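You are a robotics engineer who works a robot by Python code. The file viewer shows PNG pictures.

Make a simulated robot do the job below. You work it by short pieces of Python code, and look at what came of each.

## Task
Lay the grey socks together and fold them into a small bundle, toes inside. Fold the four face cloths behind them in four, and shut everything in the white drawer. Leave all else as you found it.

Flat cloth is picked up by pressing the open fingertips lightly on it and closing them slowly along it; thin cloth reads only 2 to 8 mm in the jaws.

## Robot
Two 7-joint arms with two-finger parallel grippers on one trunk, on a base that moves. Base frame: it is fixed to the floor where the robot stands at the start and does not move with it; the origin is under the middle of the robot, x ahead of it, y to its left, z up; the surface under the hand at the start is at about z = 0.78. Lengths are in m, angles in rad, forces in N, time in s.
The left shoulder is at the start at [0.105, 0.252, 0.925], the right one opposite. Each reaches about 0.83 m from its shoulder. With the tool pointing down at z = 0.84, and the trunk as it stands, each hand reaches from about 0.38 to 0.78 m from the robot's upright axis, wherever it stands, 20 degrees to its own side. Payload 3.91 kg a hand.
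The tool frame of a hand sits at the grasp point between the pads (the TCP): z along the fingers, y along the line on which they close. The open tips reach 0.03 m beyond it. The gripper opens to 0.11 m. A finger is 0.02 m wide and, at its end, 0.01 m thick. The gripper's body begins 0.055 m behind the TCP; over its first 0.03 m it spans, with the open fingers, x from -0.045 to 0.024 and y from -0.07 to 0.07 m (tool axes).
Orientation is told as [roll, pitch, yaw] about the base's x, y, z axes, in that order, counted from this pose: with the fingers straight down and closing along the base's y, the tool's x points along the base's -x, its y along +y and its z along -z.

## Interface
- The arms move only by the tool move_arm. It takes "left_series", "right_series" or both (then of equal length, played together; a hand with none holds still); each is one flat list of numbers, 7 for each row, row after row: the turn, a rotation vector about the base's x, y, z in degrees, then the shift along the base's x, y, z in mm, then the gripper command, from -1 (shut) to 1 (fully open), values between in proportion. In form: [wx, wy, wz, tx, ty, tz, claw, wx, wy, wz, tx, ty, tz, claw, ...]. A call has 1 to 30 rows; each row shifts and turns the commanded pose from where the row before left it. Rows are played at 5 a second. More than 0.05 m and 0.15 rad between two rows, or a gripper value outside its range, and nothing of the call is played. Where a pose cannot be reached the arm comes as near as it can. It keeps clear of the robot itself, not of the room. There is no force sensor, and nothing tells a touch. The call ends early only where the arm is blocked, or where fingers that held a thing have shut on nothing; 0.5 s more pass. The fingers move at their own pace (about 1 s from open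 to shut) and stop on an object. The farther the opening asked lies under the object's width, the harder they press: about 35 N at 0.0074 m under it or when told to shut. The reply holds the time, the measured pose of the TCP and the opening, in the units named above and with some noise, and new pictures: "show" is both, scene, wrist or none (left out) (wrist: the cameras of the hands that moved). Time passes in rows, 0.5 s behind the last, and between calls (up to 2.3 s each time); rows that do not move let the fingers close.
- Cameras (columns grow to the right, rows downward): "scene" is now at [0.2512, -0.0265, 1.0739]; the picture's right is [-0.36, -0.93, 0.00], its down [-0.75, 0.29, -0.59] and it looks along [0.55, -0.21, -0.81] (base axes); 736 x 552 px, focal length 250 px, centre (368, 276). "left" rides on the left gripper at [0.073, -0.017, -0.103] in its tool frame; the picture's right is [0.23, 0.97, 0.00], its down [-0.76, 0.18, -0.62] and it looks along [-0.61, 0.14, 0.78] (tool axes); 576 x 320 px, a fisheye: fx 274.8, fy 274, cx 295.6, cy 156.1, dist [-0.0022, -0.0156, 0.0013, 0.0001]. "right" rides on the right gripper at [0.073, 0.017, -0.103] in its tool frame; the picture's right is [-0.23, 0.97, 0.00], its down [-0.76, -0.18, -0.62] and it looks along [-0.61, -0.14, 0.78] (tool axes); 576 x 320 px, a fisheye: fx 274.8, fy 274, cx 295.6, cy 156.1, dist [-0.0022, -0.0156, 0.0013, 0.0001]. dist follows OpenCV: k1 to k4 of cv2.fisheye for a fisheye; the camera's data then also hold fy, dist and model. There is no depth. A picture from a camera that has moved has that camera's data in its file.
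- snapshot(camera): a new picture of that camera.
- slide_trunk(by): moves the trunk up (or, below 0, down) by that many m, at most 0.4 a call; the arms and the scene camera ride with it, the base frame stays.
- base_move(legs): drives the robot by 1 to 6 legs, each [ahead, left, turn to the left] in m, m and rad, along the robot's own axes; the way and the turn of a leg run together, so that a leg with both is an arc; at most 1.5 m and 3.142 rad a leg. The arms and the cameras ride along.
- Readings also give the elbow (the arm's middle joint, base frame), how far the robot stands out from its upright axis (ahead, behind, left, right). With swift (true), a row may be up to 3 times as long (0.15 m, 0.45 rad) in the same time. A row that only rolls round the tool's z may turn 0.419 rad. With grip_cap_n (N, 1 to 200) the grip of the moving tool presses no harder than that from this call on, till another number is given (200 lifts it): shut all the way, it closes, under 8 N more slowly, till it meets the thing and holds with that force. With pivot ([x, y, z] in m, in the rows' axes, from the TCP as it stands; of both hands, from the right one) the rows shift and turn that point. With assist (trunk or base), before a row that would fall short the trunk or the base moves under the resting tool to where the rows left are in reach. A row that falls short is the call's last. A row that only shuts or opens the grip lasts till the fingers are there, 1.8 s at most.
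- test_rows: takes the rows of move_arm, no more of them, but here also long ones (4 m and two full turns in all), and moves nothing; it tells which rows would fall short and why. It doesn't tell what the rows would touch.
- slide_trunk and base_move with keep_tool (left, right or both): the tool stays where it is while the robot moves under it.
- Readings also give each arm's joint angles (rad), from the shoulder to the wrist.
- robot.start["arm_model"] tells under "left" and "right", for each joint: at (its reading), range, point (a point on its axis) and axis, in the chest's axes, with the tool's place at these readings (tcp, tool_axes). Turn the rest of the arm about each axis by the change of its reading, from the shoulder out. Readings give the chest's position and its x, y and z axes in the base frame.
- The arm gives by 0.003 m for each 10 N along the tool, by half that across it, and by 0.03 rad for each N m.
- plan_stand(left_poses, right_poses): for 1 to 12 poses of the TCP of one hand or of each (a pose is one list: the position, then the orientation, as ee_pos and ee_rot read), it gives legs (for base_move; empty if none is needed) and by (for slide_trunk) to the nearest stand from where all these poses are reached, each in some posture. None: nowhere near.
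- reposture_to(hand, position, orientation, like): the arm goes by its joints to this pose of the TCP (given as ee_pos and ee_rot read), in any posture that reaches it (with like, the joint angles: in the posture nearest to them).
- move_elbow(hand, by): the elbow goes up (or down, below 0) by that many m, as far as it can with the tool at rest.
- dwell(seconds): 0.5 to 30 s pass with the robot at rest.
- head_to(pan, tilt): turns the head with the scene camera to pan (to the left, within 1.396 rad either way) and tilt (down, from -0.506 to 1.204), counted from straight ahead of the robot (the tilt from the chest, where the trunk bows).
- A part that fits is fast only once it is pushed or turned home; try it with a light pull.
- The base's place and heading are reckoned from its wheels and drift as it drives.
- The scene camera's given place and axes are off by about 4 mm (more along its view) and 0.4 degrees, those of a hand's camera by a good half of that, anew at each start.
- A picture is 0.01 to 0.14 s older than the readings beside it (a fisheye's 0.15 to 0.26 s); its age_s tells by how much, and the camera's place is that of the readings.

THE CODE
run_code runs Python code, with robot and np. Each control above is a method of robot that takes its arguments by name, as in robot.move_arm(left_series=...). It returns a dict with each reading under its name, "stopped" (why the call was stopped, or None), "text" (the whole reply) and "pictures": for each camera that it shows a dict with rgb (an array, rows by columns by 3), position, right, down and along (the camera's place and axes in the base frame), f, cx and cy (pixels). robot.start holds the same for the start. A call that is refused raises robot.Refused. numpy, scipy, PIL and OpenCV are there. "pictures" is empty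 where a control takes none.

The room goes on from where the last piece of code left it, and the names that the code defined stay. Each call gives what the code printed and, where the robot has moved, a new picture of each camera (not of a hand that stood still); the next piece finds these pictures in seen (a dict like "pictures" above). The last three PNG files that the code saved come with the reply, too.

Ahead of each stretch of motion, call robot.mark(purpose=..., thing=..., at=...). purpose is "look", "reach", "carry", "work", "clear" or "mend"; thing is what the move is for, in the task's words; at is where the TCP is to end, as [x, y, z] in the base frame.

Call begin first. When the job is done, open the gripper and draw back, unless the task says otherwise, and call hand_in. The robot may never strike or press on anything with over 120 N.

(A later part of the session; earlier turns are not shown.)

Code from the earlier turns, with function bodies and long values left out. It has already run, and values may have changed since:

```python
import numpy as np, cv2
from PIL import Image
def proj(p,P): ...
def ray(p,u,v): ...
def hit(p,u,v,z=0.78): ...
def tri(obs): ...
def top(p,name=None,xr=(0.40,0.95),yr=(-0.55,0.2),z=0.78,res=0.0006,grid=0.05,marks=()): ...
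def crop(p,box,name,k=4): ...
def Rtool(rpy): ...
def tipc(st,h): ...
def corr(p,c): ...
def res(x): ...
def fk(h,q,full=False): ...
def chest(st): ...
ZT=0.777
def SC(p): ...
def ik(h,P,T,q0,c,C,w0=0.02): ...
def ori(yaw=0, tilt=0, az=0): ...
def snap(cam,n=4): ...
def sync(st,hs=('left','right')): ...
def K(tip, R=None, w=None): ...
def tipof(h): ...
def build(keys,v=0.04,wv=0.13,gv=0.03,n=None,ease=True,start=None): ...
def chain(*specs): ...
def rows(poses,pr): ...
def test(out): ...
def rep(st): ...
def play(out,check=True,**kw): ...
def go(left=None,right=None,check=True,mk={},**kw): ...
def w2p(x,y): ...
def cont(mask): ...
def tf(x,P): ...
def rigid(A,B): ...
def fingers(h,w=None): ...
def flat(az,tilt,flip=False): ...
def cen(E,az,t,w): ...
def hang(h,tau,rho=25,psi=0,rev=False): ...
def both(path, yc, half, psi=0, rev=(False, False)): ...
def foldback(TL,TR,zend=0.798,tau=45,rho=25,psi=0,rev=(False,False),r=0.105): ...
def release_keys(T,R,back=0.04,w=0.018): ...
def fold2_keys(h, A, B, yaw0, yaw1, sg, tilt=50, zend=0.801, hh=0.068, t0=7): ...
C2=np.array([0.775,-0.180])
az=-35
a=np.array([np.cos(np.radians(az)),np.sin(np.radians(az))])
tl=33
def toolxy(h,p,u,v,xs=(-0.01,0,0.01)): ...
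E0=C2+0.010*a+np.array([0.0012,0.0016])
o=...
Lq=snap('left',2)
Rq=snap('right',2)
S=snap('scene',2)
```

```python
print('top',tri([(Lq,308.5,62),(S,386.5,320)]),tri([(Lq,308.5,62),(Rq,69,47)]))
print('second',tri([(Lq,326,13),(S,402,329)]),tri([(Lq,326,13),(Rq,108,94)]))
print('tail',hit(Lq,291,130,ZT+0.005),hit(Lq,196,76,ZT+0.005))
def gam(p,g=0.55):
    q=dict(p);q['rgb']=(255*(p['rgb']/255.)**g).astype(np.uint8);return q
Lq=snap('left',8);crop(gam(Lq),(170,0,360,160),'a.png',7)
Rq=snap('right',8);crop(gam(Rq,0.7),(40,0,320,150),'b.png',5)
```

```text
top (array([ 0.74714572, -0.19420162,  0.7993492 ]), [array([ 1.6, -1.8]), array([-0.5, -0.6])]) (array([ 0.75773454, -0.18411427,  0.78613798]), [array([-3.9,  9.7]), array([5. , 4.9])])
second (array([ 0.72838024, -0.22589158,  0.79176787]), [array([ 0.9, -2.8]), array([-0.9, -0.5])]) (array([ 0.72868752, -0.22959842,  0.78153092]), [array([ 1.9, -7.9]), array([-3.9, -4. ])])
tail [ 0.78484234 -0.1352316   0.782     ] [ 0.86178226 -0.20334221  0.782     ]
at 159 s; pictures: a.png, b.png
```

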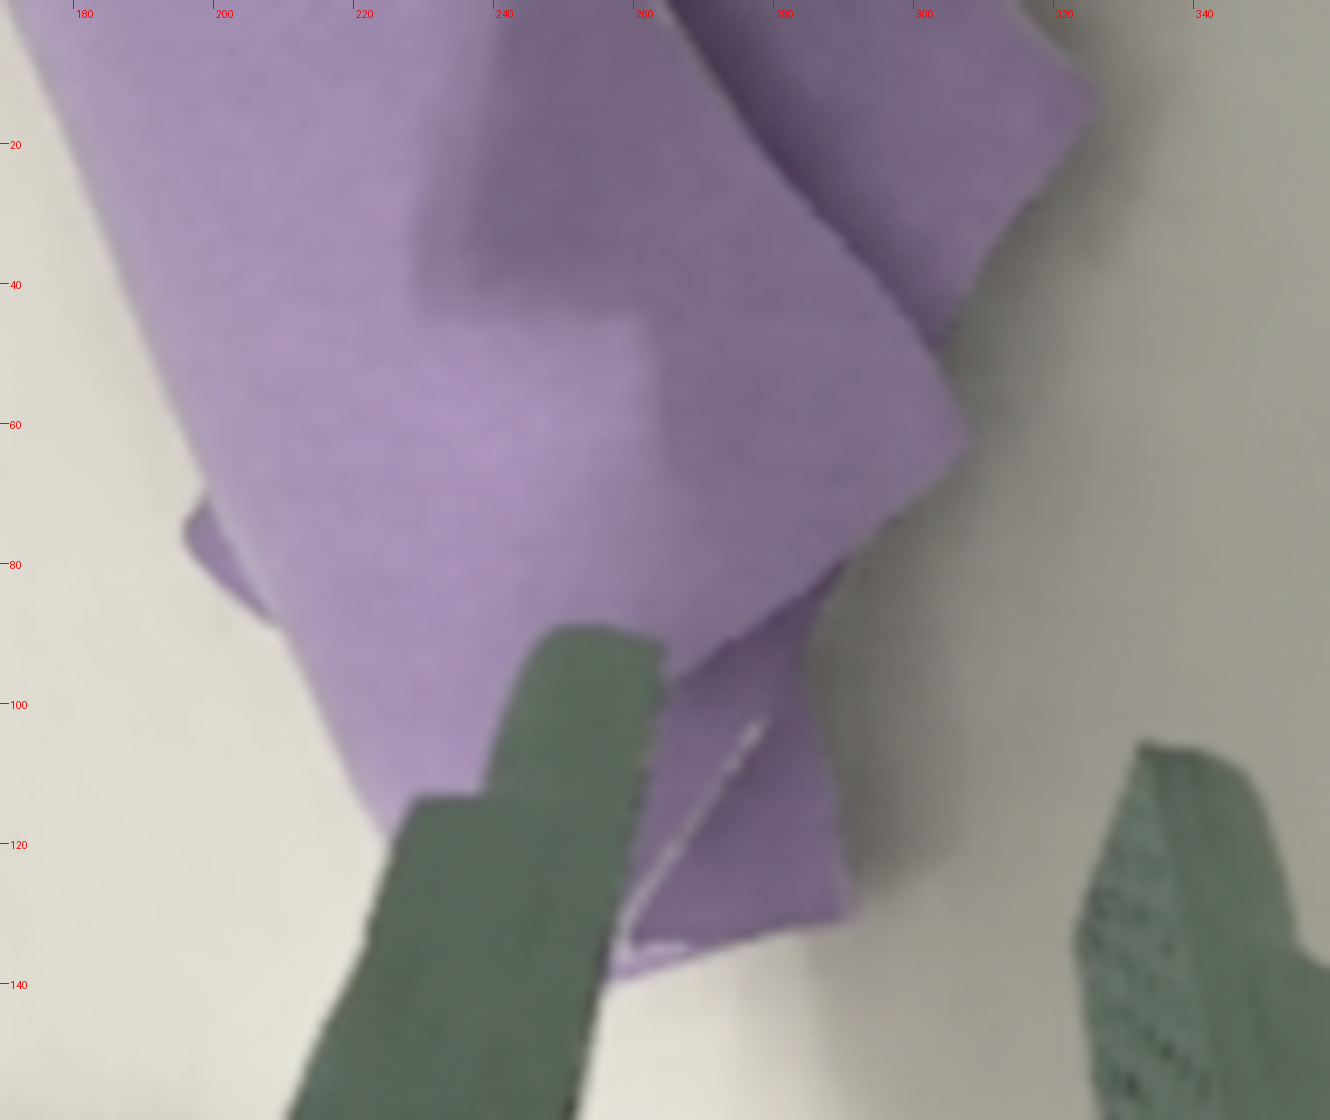

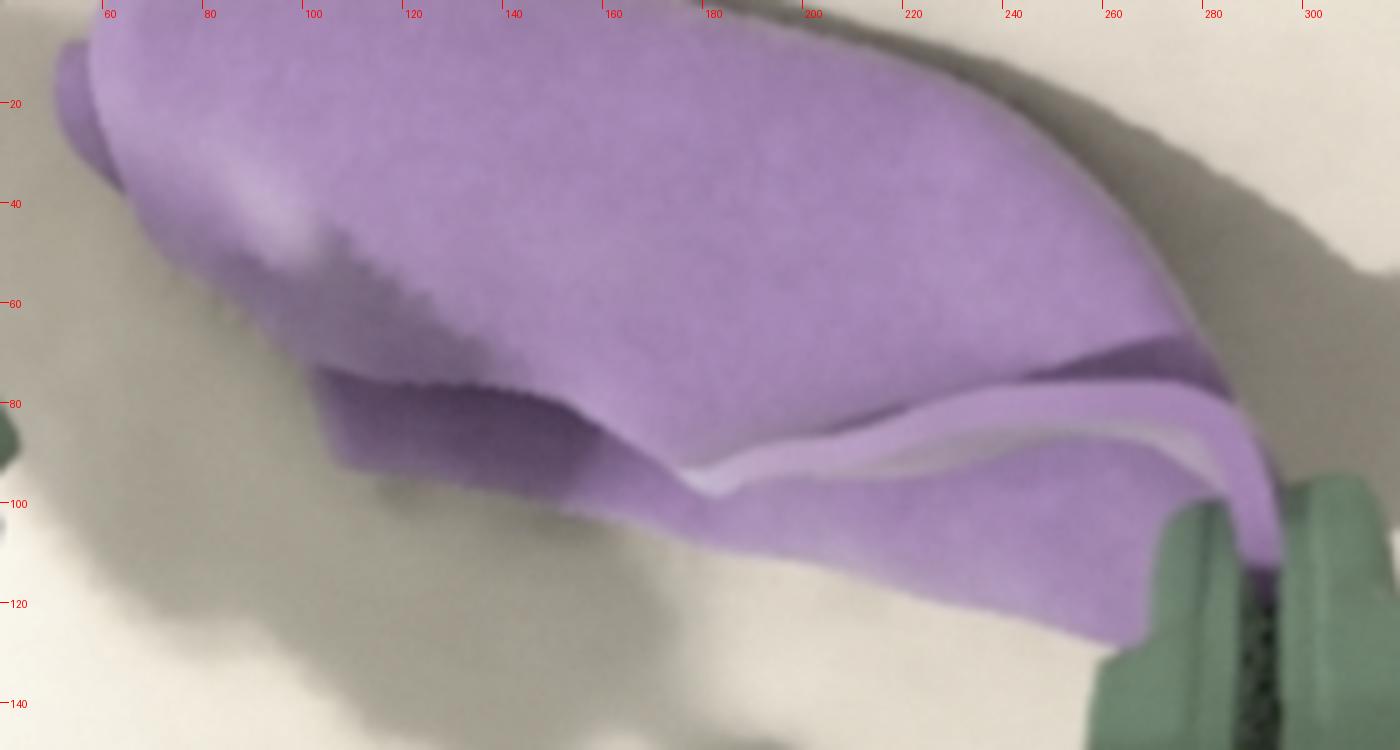

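```python
az=28;a=np.array([np.cos(np.radians(az)),np.sin(np.radians(az))]);tl=22;w=0.04
H=np.array([0.758,-0.214]);Rg=ori(az+90,tl,az)
robot.mark(purpose="mend",thing="purple face cloth, second corner alone",at=[0.76,-0.213,0.83])
st=go(left=[K(cen([*(H-0.009*a),0.822],az,tl,w),Rg,w)])
L1=snap('left',4);crop(gam(L1,0.7),(170,0,400,180),'a.png',5)
top(gam(L1,0.7),'b.png',xr=(0.70,0.84),yr=(-0.28,-0.14),z=0.80,res=0.0002,grid=0.01,marks=fingers('left'))
```

```text
test 9 rows: every row is in reach
left tip [ 0.7658 -0.2094  0.83  ] err mm [-0.6 -0.   0.5] rot err [ 0.2 -0.   0.2] w 0.039 q [ 1.99 -0.07 -1.81  1.6  -1.94  1.58  0.67] elb [0.71 0.05 1.11]
right tip [ 0.8402 -0.3872  0.8657] err mm [ 0.2 -0.1  0.7] rot err [-0.2 -0.   0. ] w 0.0026 q [ 1.87  0.75 -1.46  1.65 -1.7   1.57  0.08] elb [ 0.62 -0.6   1.09]
clock 160.7 chest [0.3539, -0.1377, 1.1423] stopped None
at 161 s; pictures: scene, left, a.png, b.png
```

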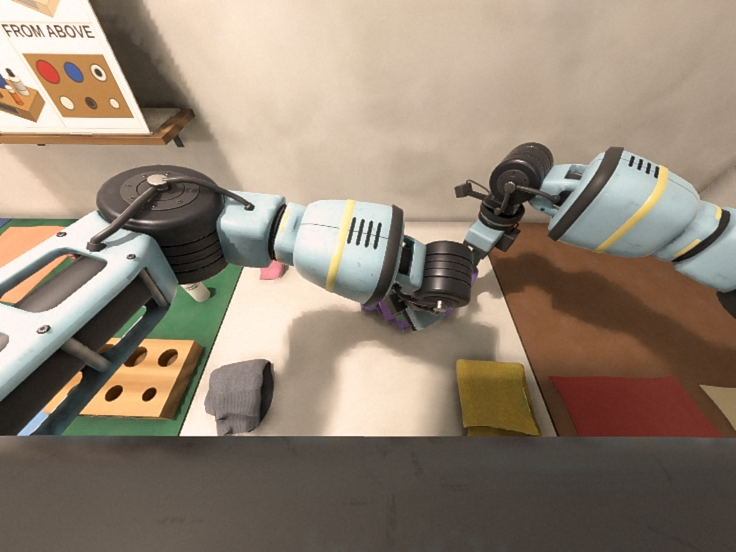

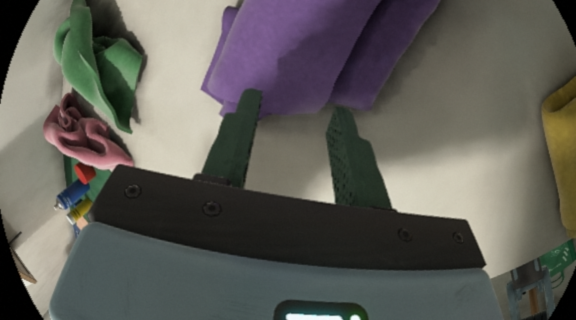

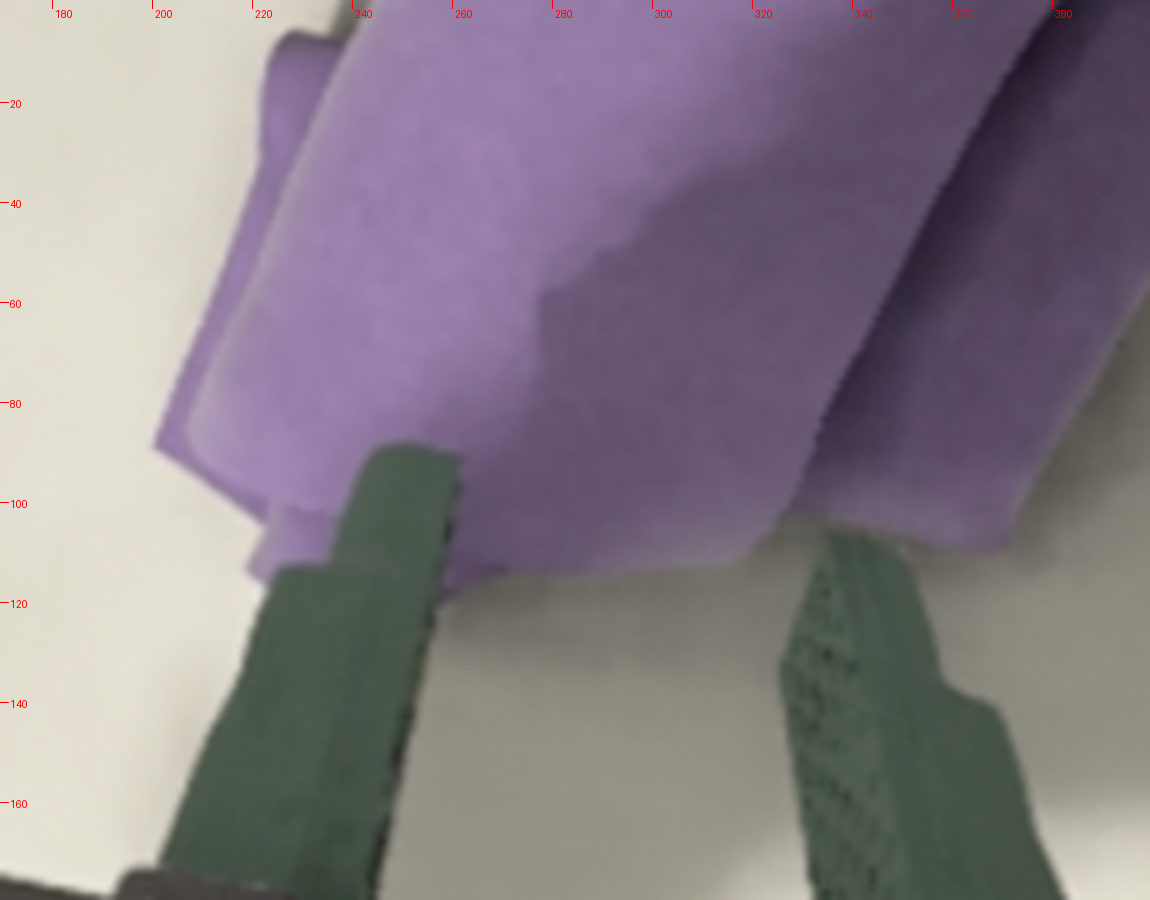

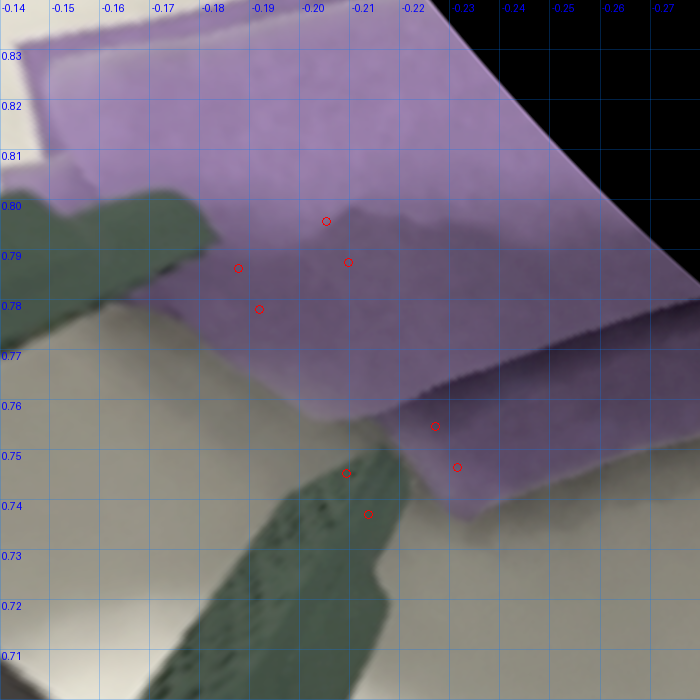

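```python
print('second',tri([(Lq,326,13),(L1,371,109)]))
print('top',tri([(Lq,308.5,62),(L1,319,111)]))
def curve3d(pa,ca,pb,cb):
    ca=np.array(ca,float);cb=np.array(cb,float)
    cbb=np.concatenate([np.linspace(cb[i],cb[i+1],30) for i in range(len(cb)-1)])
    for u in ca:
        best=None
        for v in cbb:
            X,e=tri([(pa,*u),(pb,*v)]);d1=ray(pa,*u);d2=ray(pb,*v);n=np.cross(d1,d2);err=abs(n@(pa['position']-pb['position']))/np.linalg.norm(n)
            if best is None or err<best[0]: best=(err,X,v)
        print(u,best[1].round(4),best[2].round(0),round(best[0]*1000,1))
curve3d(Lq,[(308.5,62),(303,49),(292,36),(277,20),(264,0)],L1,[(316,112),(324,106),(329,99),(334,82),(346,58),(362,28),(379,0)])
curve3d(S,[(386.5,320),(393,318.5),(400,314),(410,310.5),(425,306)],L1,[(316,112),(324,106),(329,99),(334,82),(346,58),(362,28),(379,0)])
```

```text
second (array([ 0.73161346, -0.22489657,  0.77802372]), [array([ 0.6, -1.1]), array([-1.4, -0. ])])
top (array([ 0.75441226, -0.190864  ,  0.77604403]), [array([ 1.3, -2.2]), array([-2.7,  0.1])])
[308.5  62. ] [ 0.7548 -0.1902  0.7776] [316. 112.] 1.8
[303.  49.] [ 0.7545 -0.2015  0.7851] [322. 107.] 0.0
[292.  36.] [ 0.7566 -0.2137  0.7953] [328. 100.] 0.0
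[277.  20.] [ 0.7639 -0.2279  0.7958] [336.  79.] 0.1
[264.   0.] [ 0.771  -0.2457  0.7906] [350.  51.] 0.1
[386.5 320. ] [ 0.7544 -0.1968  0.7818] [319. 110.] 0.1
[393.  318.5] [ 0.7576 -0.2117  0.7821] [330.  94.] 0.1
[400. 314.] [ 0.7644 -0.2274  0.7899] [337.  76.] 0.0
[410.  310.5] [ 0.773  -0.2512  0.7892] [354.  42.] 0.1
[425. 306.] [ 0.7805 -0.2832  0.7972] [379.   0.] 4.1
at 161 s; pictures: none, as the robot has not moved
```

```python
az=-35;a=np.array([np.cos(np.radians(az)),np.sin(np.radians(az))]);tl=12;w=0.035
H=np.array([0.757,-0.187]);Rg=ori(az+90,tl,az)
E=H-0.008*a
st=go(left=[K(cen([*E,0.812],az,tl,w),Rg,w),K(cen([*E,0.780],az,tl,w))],v=[0.03,0.01])
L1=snap('left',4);crop(gam(L1,0.7),(170,0,400,180),'a.png',5)
```

```text
test 13 rows: every row is in reach
left tip [ 0.7642 -0.1929  0.7857] err mm [-0.5 -0.5  2. ] rot err [-0.2 -0.4  0.1] w 0.0362 q [ 1.96  0.16 -1.88  1.71 -1.91  1.16 -0.49] elb [0.71 0.13 1.1 ]
right tip [ 0.8401 -0.3874  0.8658] err mm [ 0.1 -0.3  0.8] rot err [-0.2 -0.   0. ] w 0.0026 q [ 1.87  0.75 -1.46  1.65 -1.7   1.57  0.08] elb [ 0.62 -0.6   1.09]
clock 163.6 chest [0.3533, -0.1376, 1.1432] stopped None
at 164 s; pictures: scene, left, a.png
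```

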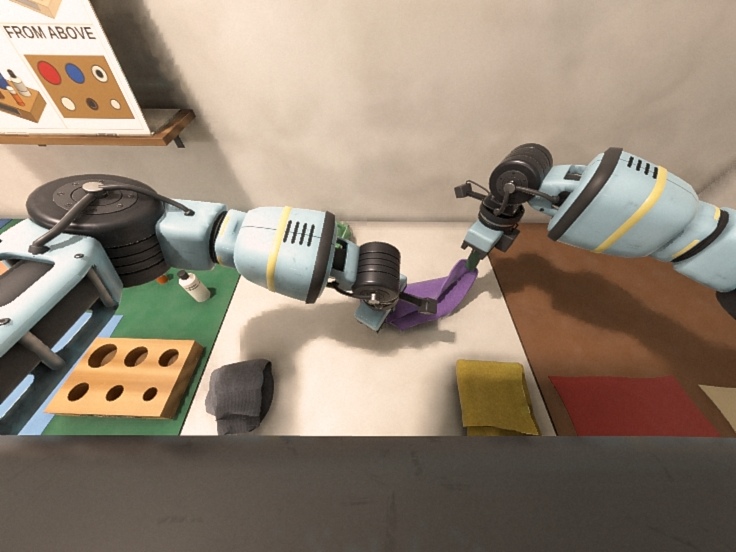

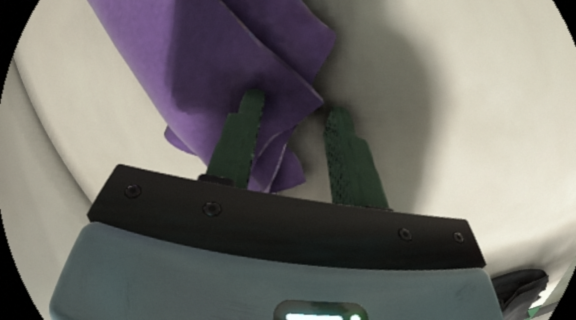

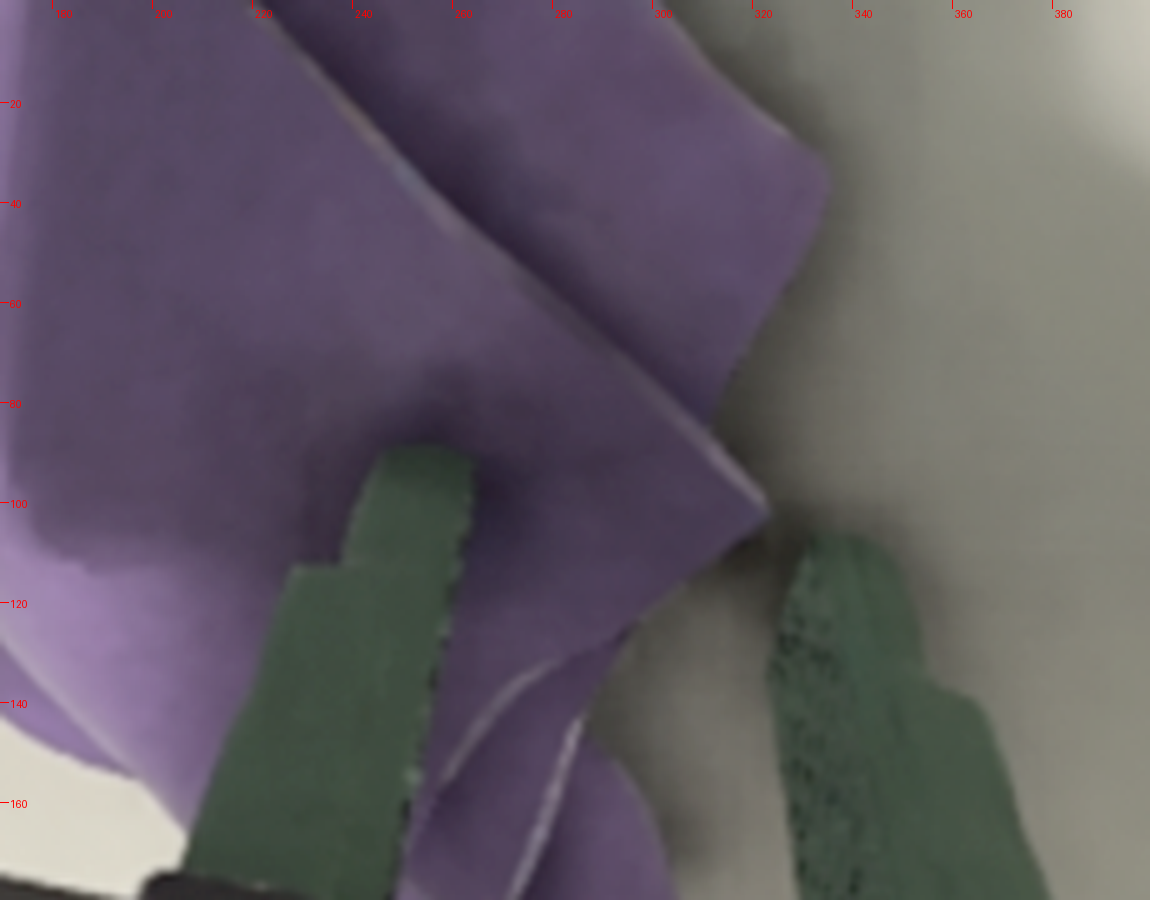

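```python
print(hit(L1,323,101,0.788).round(4),hit(L1,310,84,0.789).round(4),hit(L1,260,45,0.793).round(4),hit(L1,335,35,0.783).round(4))
tipc_=hit(L1,323,101,0.788)[:2];hd=hit(L1,260,45,0.793)[:2]-tipc_;hd/=np.linalg.norm(hd);print(np.degrees(np.arctan2(hd[1],hd[0])))
az=np.degrees(np.arctan2(hd[1],hd[0]))+88;a=np.array([np.cos(np.radians(az)),np.sin(np.radians(az))]);tl=14;w=0.038
H=tipc_+0.023*hd;Rg=ori(az+90,tl,az);E=H-0.006*a
st=go(left=[K(tipof('left')+[0,0,0.022],ori(62,12,-28)),K(cen([*E,0.812],az,tl,w),Rg,w),K(cen([*E,0.7865],az,tl,w))],v=[0.02,0.03,0.01])
L1=snap('left',4);crop(gam(L1,0.7),(170,0,400,180),'a.png',5)
```

```text
[ 0.7464 -0.1969  0.788 ] [ 0.7494 -0.2079  0.789 ] [ 0.7644 -0.2356  0.793 ] [ 0.7302 -0.2273  0.783 ]
-65.07464428820407
test 12 rows: every row is in reach
left tip [ 0.7668 -0.2131  0.7923] err mm [-0.7 -0.3  1.2] rot err [ 0.1 -0.  -0.1] w 0.0362 q [ 1.92 -0.04 -1.83  1.54 -1.91  1.44  0.5 ] elb [0.71 0.06 1.09]
right tip [ 0.8401 -0.3873  0.8658] err mm [ 0.1 -0.2  0.8] rot err [-0.2 -0.   0. ] w 0.0026 q [ 1.87  0.75 -1.46  1.65 -1.7   1.57  0.08] elb [ 0.62 -0.6   1.09]
clock 166.6 chest [0.3537, -0.1376, 1.1421] stopped None
at 167 s; pictures: scene, left, a.png
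```

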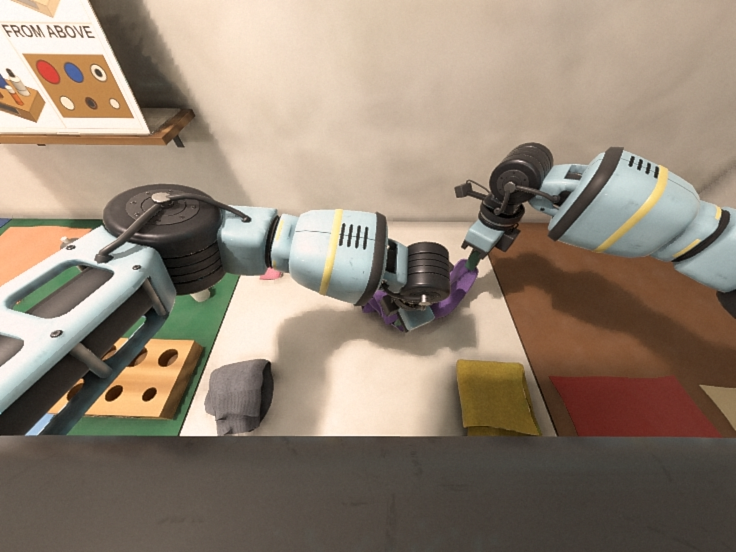

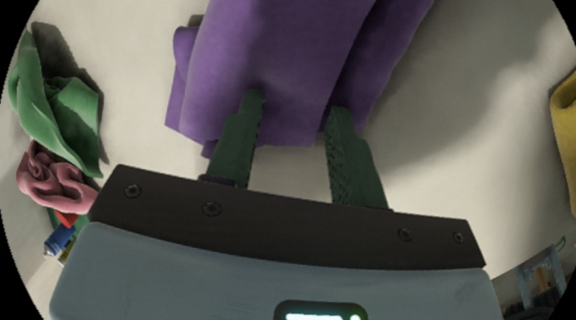

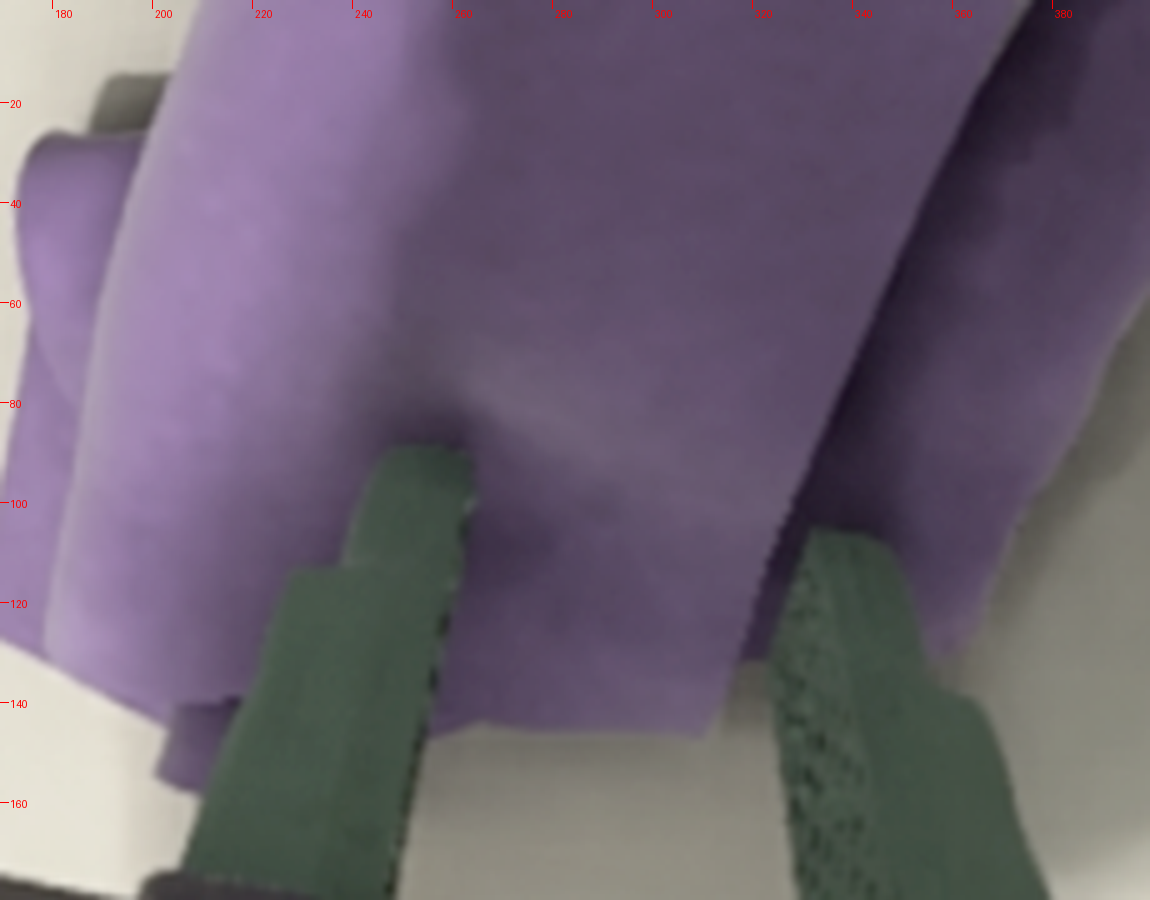

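```python
st=go(left=[K(cen([*E,0.7855],az,tl,0.032),None,0.032),K(cen([*E,0.7885],az,tl,0.016),None,0.016),K([*(E+0.001*a),0.7945],None,0.0)],gv=0.006,ease=False,check=False)
L1=snap('left',4);crop(gam(L1,0.7),(170,0,400,180),'a.png',5)
```

```text
left tip [ 0.7506 -0.22    0.7952] err mm [-1.  -0.4  0.7] rot err [ 0.1 -0.2 -0.1] w 0.0038 q [ 1.92 -0.05 -1.82  1.57 -1.91  1.45  0.55] elb [0.7  0.06 1.09]
right tip [ 0.8401 -0.3874  0.8657] err mm [ 0.1 -0.3  0.7] rot err [-0.2 -0.   0. ] w 0.0026 q [ 1.87  0.75 -1.46  1.65 -1.7   1.57  0.08] elb [ 0.62 -0.6   1.09]
clock 168.3 chest [0.3538, -0.1376, 1.1421] stopped None
at 168 s; pictures: scene, left, a.png
```

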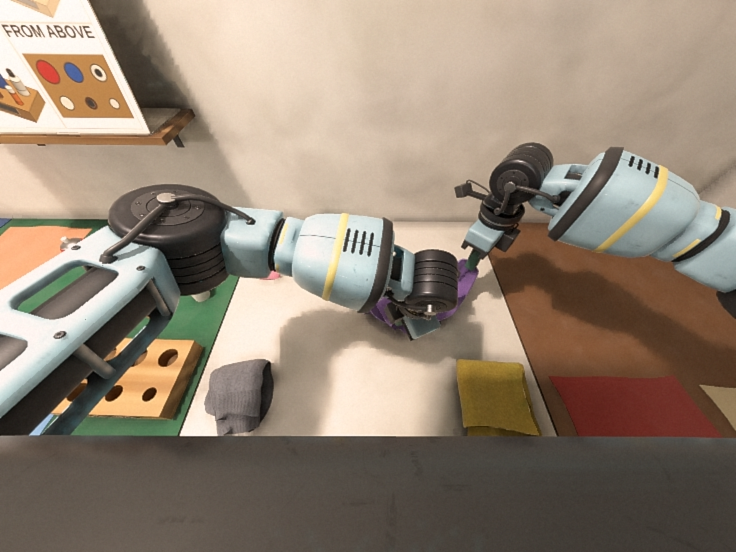

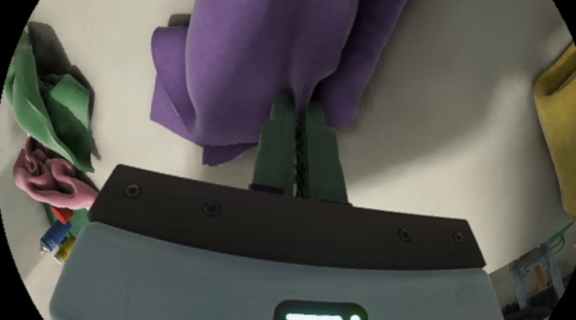

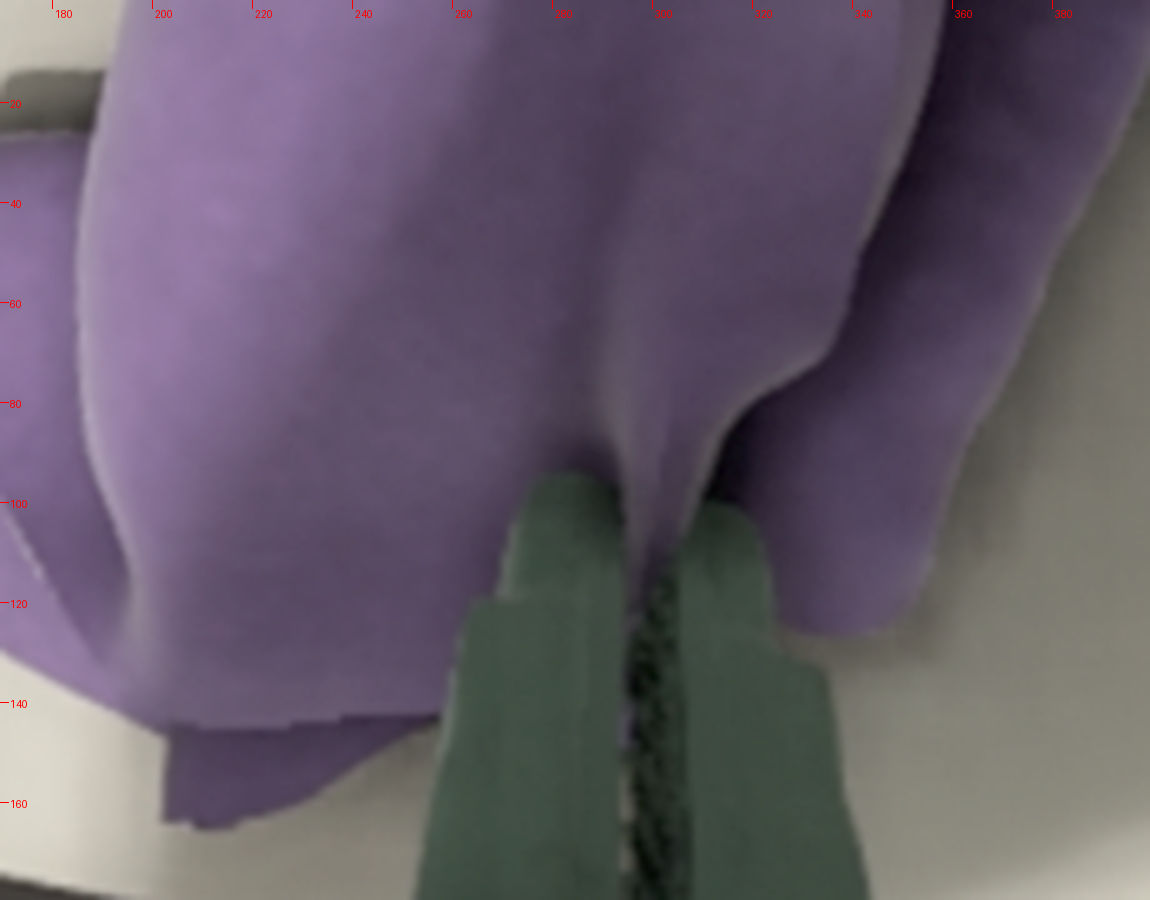

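```python
robot.mark(purpose="work",thing="purple face cloth: lift and spread by two corners",at=[0.735,-0.21,1.08])
kl=[K([0.751,-0.218,0.835],ori(108,12,15)),K([0.746,-0.212,0.93],hang('left',12,6,10)),K([0.739,-0.21,1.01],hang('left',16,12,3)),K([0.735,-0.21,1.06],hang('left',20,15))]
kr=[K([0.832,-0.39,0.88],ori(-128)),K([0.79,-0.403,0.945],ori(-112,10,70)),K([0.75,-0.41,1.015],hang('right',14,22,-5)),K([0.735,-0.412,1.06],hang('right',20,28))]
st=go(left=kl,right=kr,v=[0.016,0.024,0.024,0.02])
S=snap('scene',1);crop(S,(330,130,620,420),'a.png',4)
```

```text
test 14 rows: every row is in reach
left tip [ 0.7338 -0.2101  1.0608] err mm [-1.1 -0.2  0.9] rot err [ 0.3  0.2 -0.1] w 0.0038 q [ 2.27  0.22 -1.4   1.95 -1.66  1.5   0.16] elb [0.7  0.15 1.22]
right tip [ 0.7343 -0.4119  1.0614] err mm [-0.7  0.2  1.4] rot err [-0.1 -0.  -0.1] w 0.0026 q [ 1.94  1.35 -1.1   2.2  -1.27  1.31 -0.81] elb [ 0.45 -0.71  1.14]
clock 171.6 chest [0.3531, -0.1376, 1.1459] stopped None
at 172 s; pictures: scene, right, left, a.png
```

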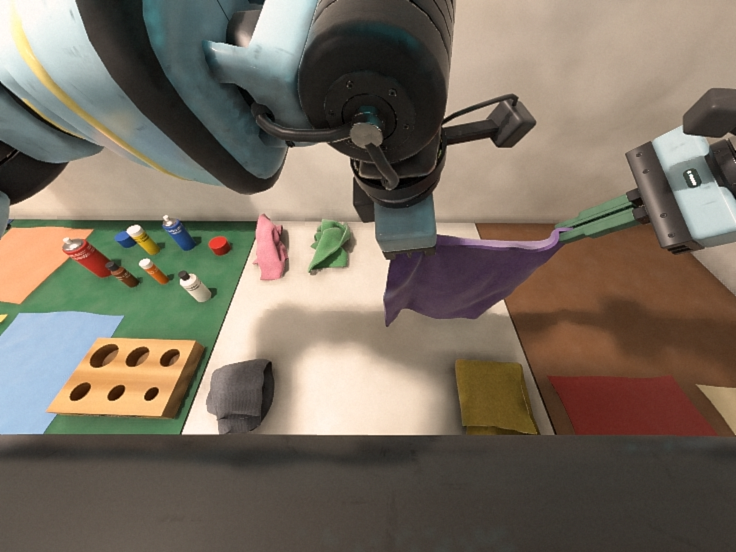

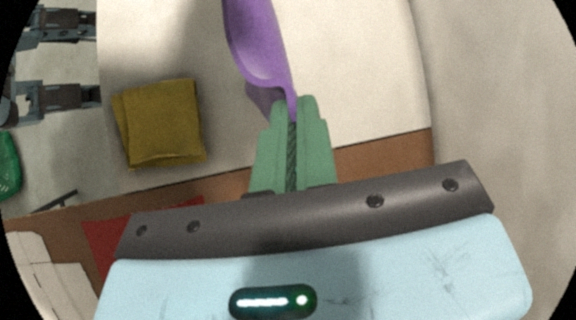

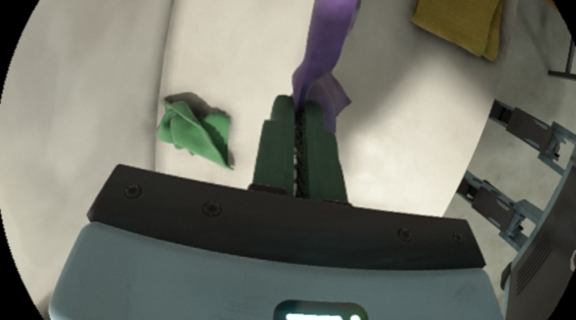

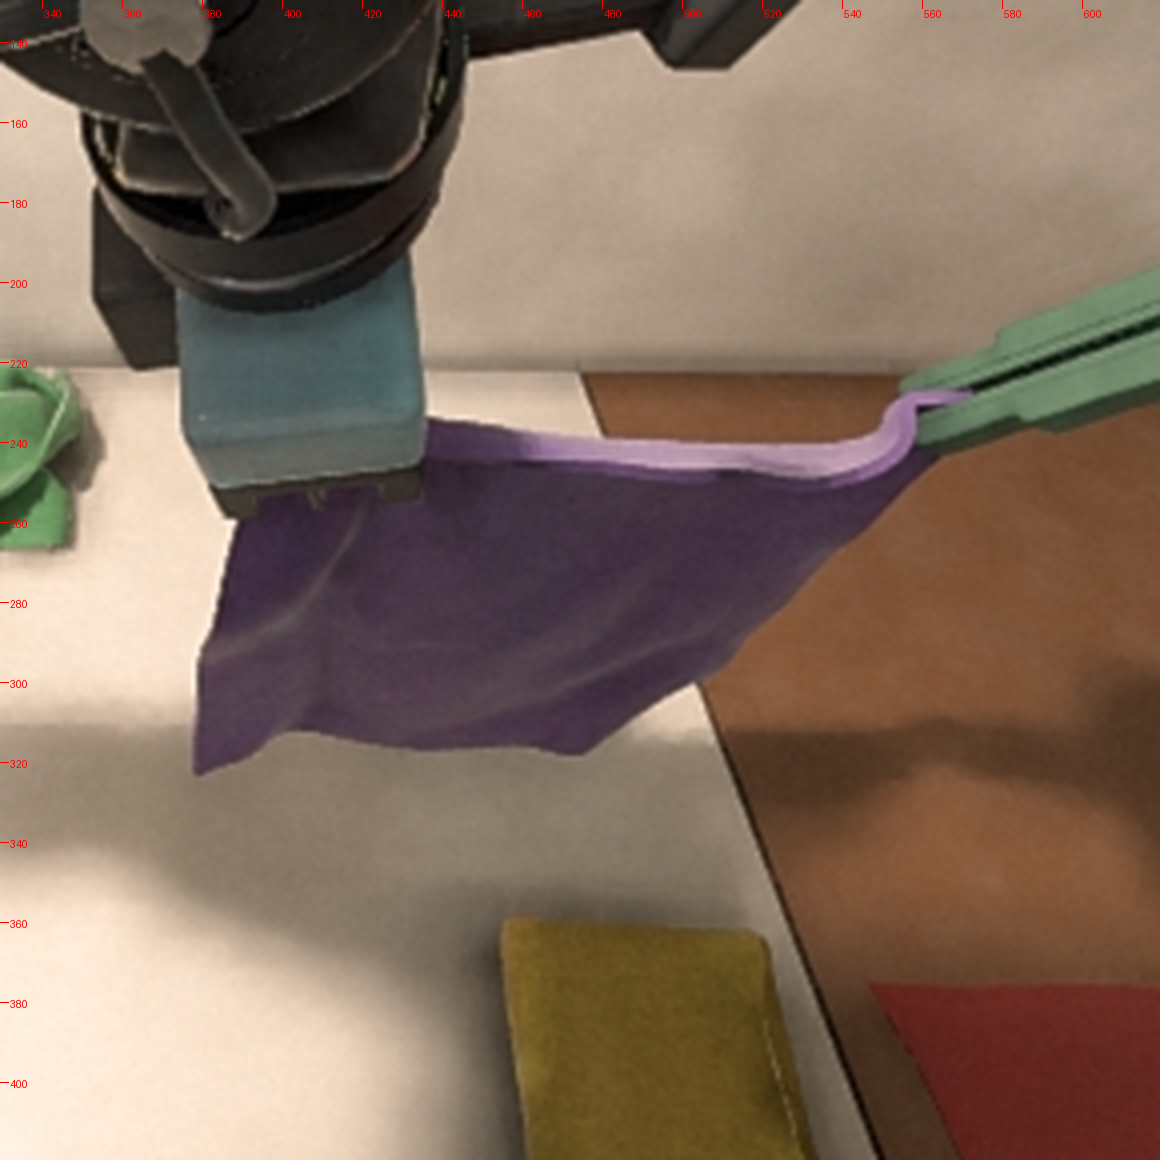

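```python
ims=[]
for i in range(3):
    S=snap('scene',1);ims.append(gam(S,0.7)['rgb'][200:360,350:580])
Image.fromarray(np.hstack(ims)).resize((1725,400),Image.LANCZOS).save('a.png')
crop(gam(snap('right',1),0.7),(190,0,340,160),'b.png',4);crop(gam(snap('left',1),0.7),(250,0,400,160),'c.png',4)
```

```text
at 175 s; pictures: a.png, b.png, c.png
```

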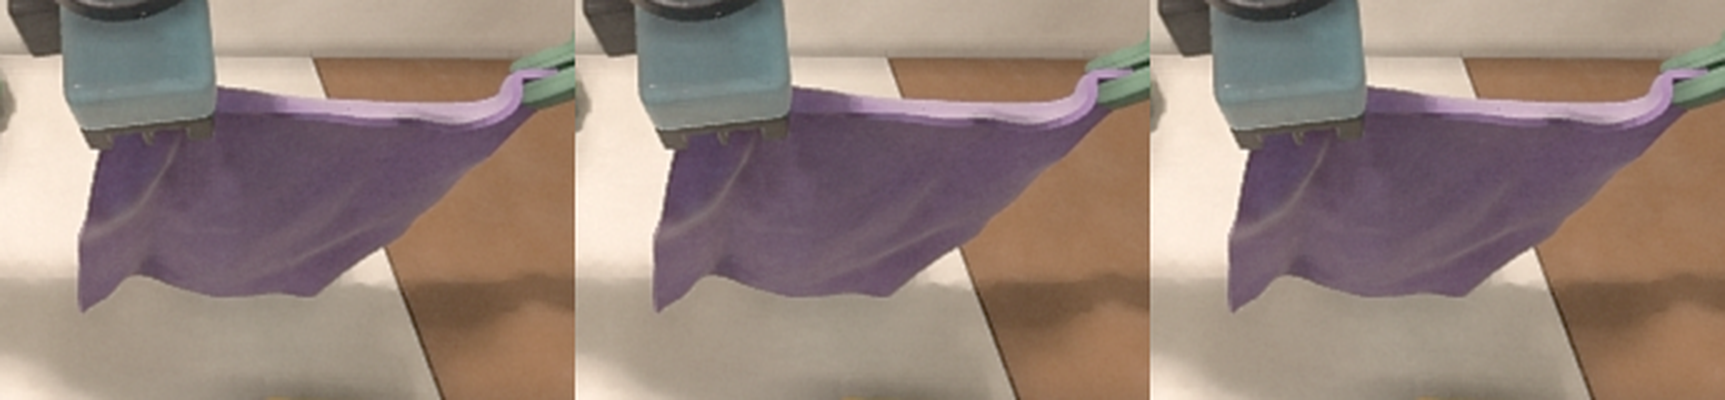

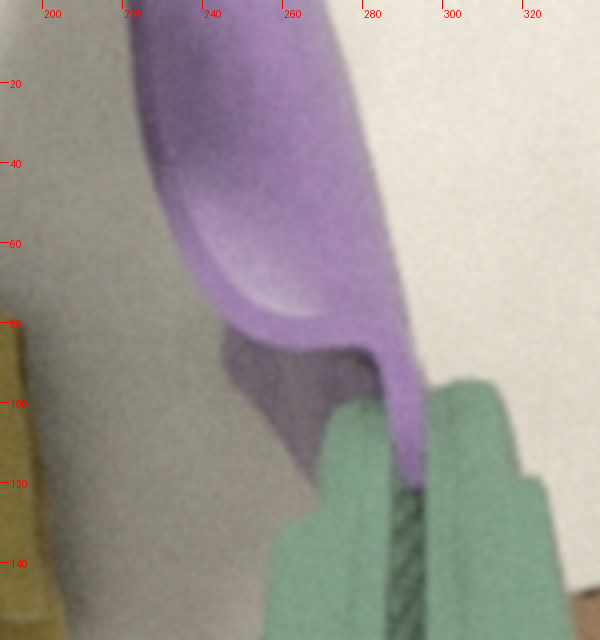

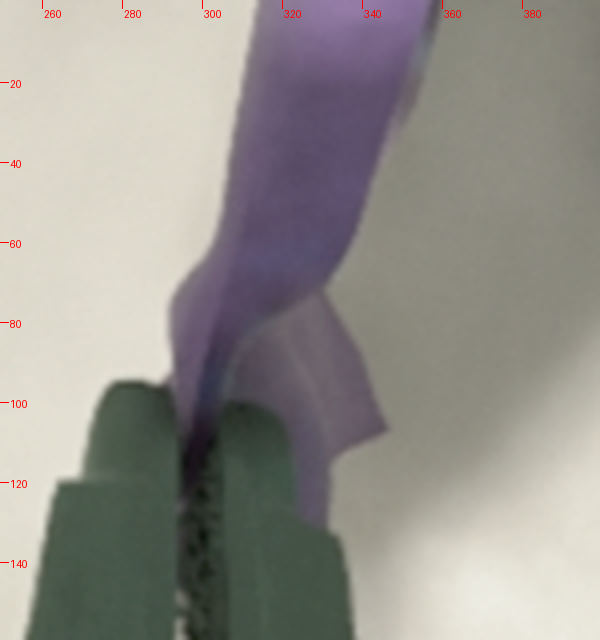

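```python
S=snap('scene',4);R=snap('right',4);L=snap('left',4)
crop(gam(S,0.6),(360,220,580,340),'a.png',7)
bl,e=tri([(S,383,324),(L,346.5,106.5)]);print(bl,e,np.linalg.norm(bl-tipof('left')))
br,e=tri([(S,476,318),(R,245,88)]);print(br,e,np.linalg.norm(br-tipof('right')),np.linalg.norm(br-bl))
```

```text
[ 0.71956437 -0.1827207   0.83658386] [array([-0.7, -0.4]), array([ 0.9, -0.8])] 0.22560405833136632
[ 0.72626641 -0.36979268  0.84196207] [array([-0.8, -0.8]), array([-1.1,  1.2])] 0.22225722578862028 0.1872692372502889
at 175 s; pictures: a.png
```

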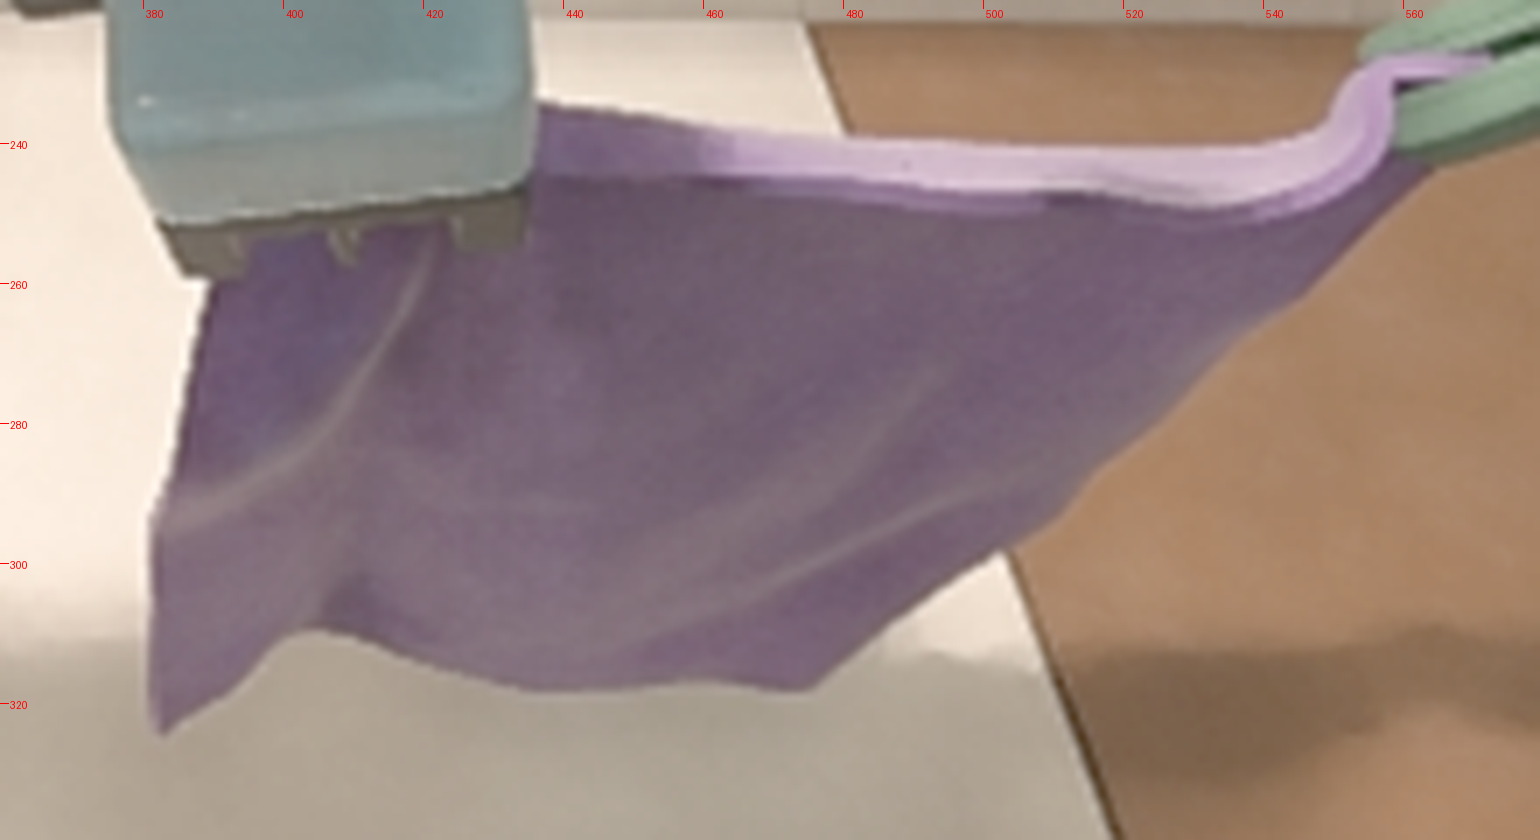

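```python
def both2(path,yc,half,rl,rr,psi=0):
    c_,s_=np.cos(np.radians(psi)),np.sin(np.radians(psi));kl=[];kr=[]
    for x,z,tau in path:
        kl.append(K([x-s_*half,yc+c_*half,z],hang('left',tau,rl,psi)));kr.append(K([x+s_*half,yc-c_*half,z],hang('right',tau,rr,psi)))
    return dict(left=kl,right=kr)
robot.mark(purpose="work",thing="purple face cloth: lay down the lower half",at=[0.735,-0.19,0.92])
k=both2([(0.83,1.055,18),(0.872,1.025,15),(0.83,0.99,14),(0.775,0.935,12),(0.735,0.893,10)],-0.292,0.102,18,30)
st=go(**k,v=[0.022,0.015,0.018,0.02,0.02])
S=snap('scene',3);crop(gam(S,0.8),(340,220,560,380),'a.png',6);top(S,'t.png',xr=(0.62,0.98),yr=(-0.5,-0.08),z=ZT+0.004,res=0.0005,grid=0.02)
```

```text
test 19 rows: every row is in reach
left tip [ 0.7341 -0.1901  0.894 ] err mm [-1.  -0.2  1. ] rot err [ 0.1 -0.4 -0.3] w 0.0038 q [ 1.96  0.34 -1.58  2.   -1.88  1.28  0.12] elb [0.7  0.19 1.1 ]
right tip [ 0.7337 -0.394   0.8943] err mm [-1.4  0.   1.3] rot err [-0.1 -0.1  0. ] w 0.0026 q [ 1.64  1.3  -1.28  2.15 -1.45  1.06 -0.88] elb [ 0.47 -0.71  1.09]
clock 178.7 chest [0.3537, -0.1377, 1.143] stopped None
at 179 s; pictures: scene, right, left, a.png, t.png
```

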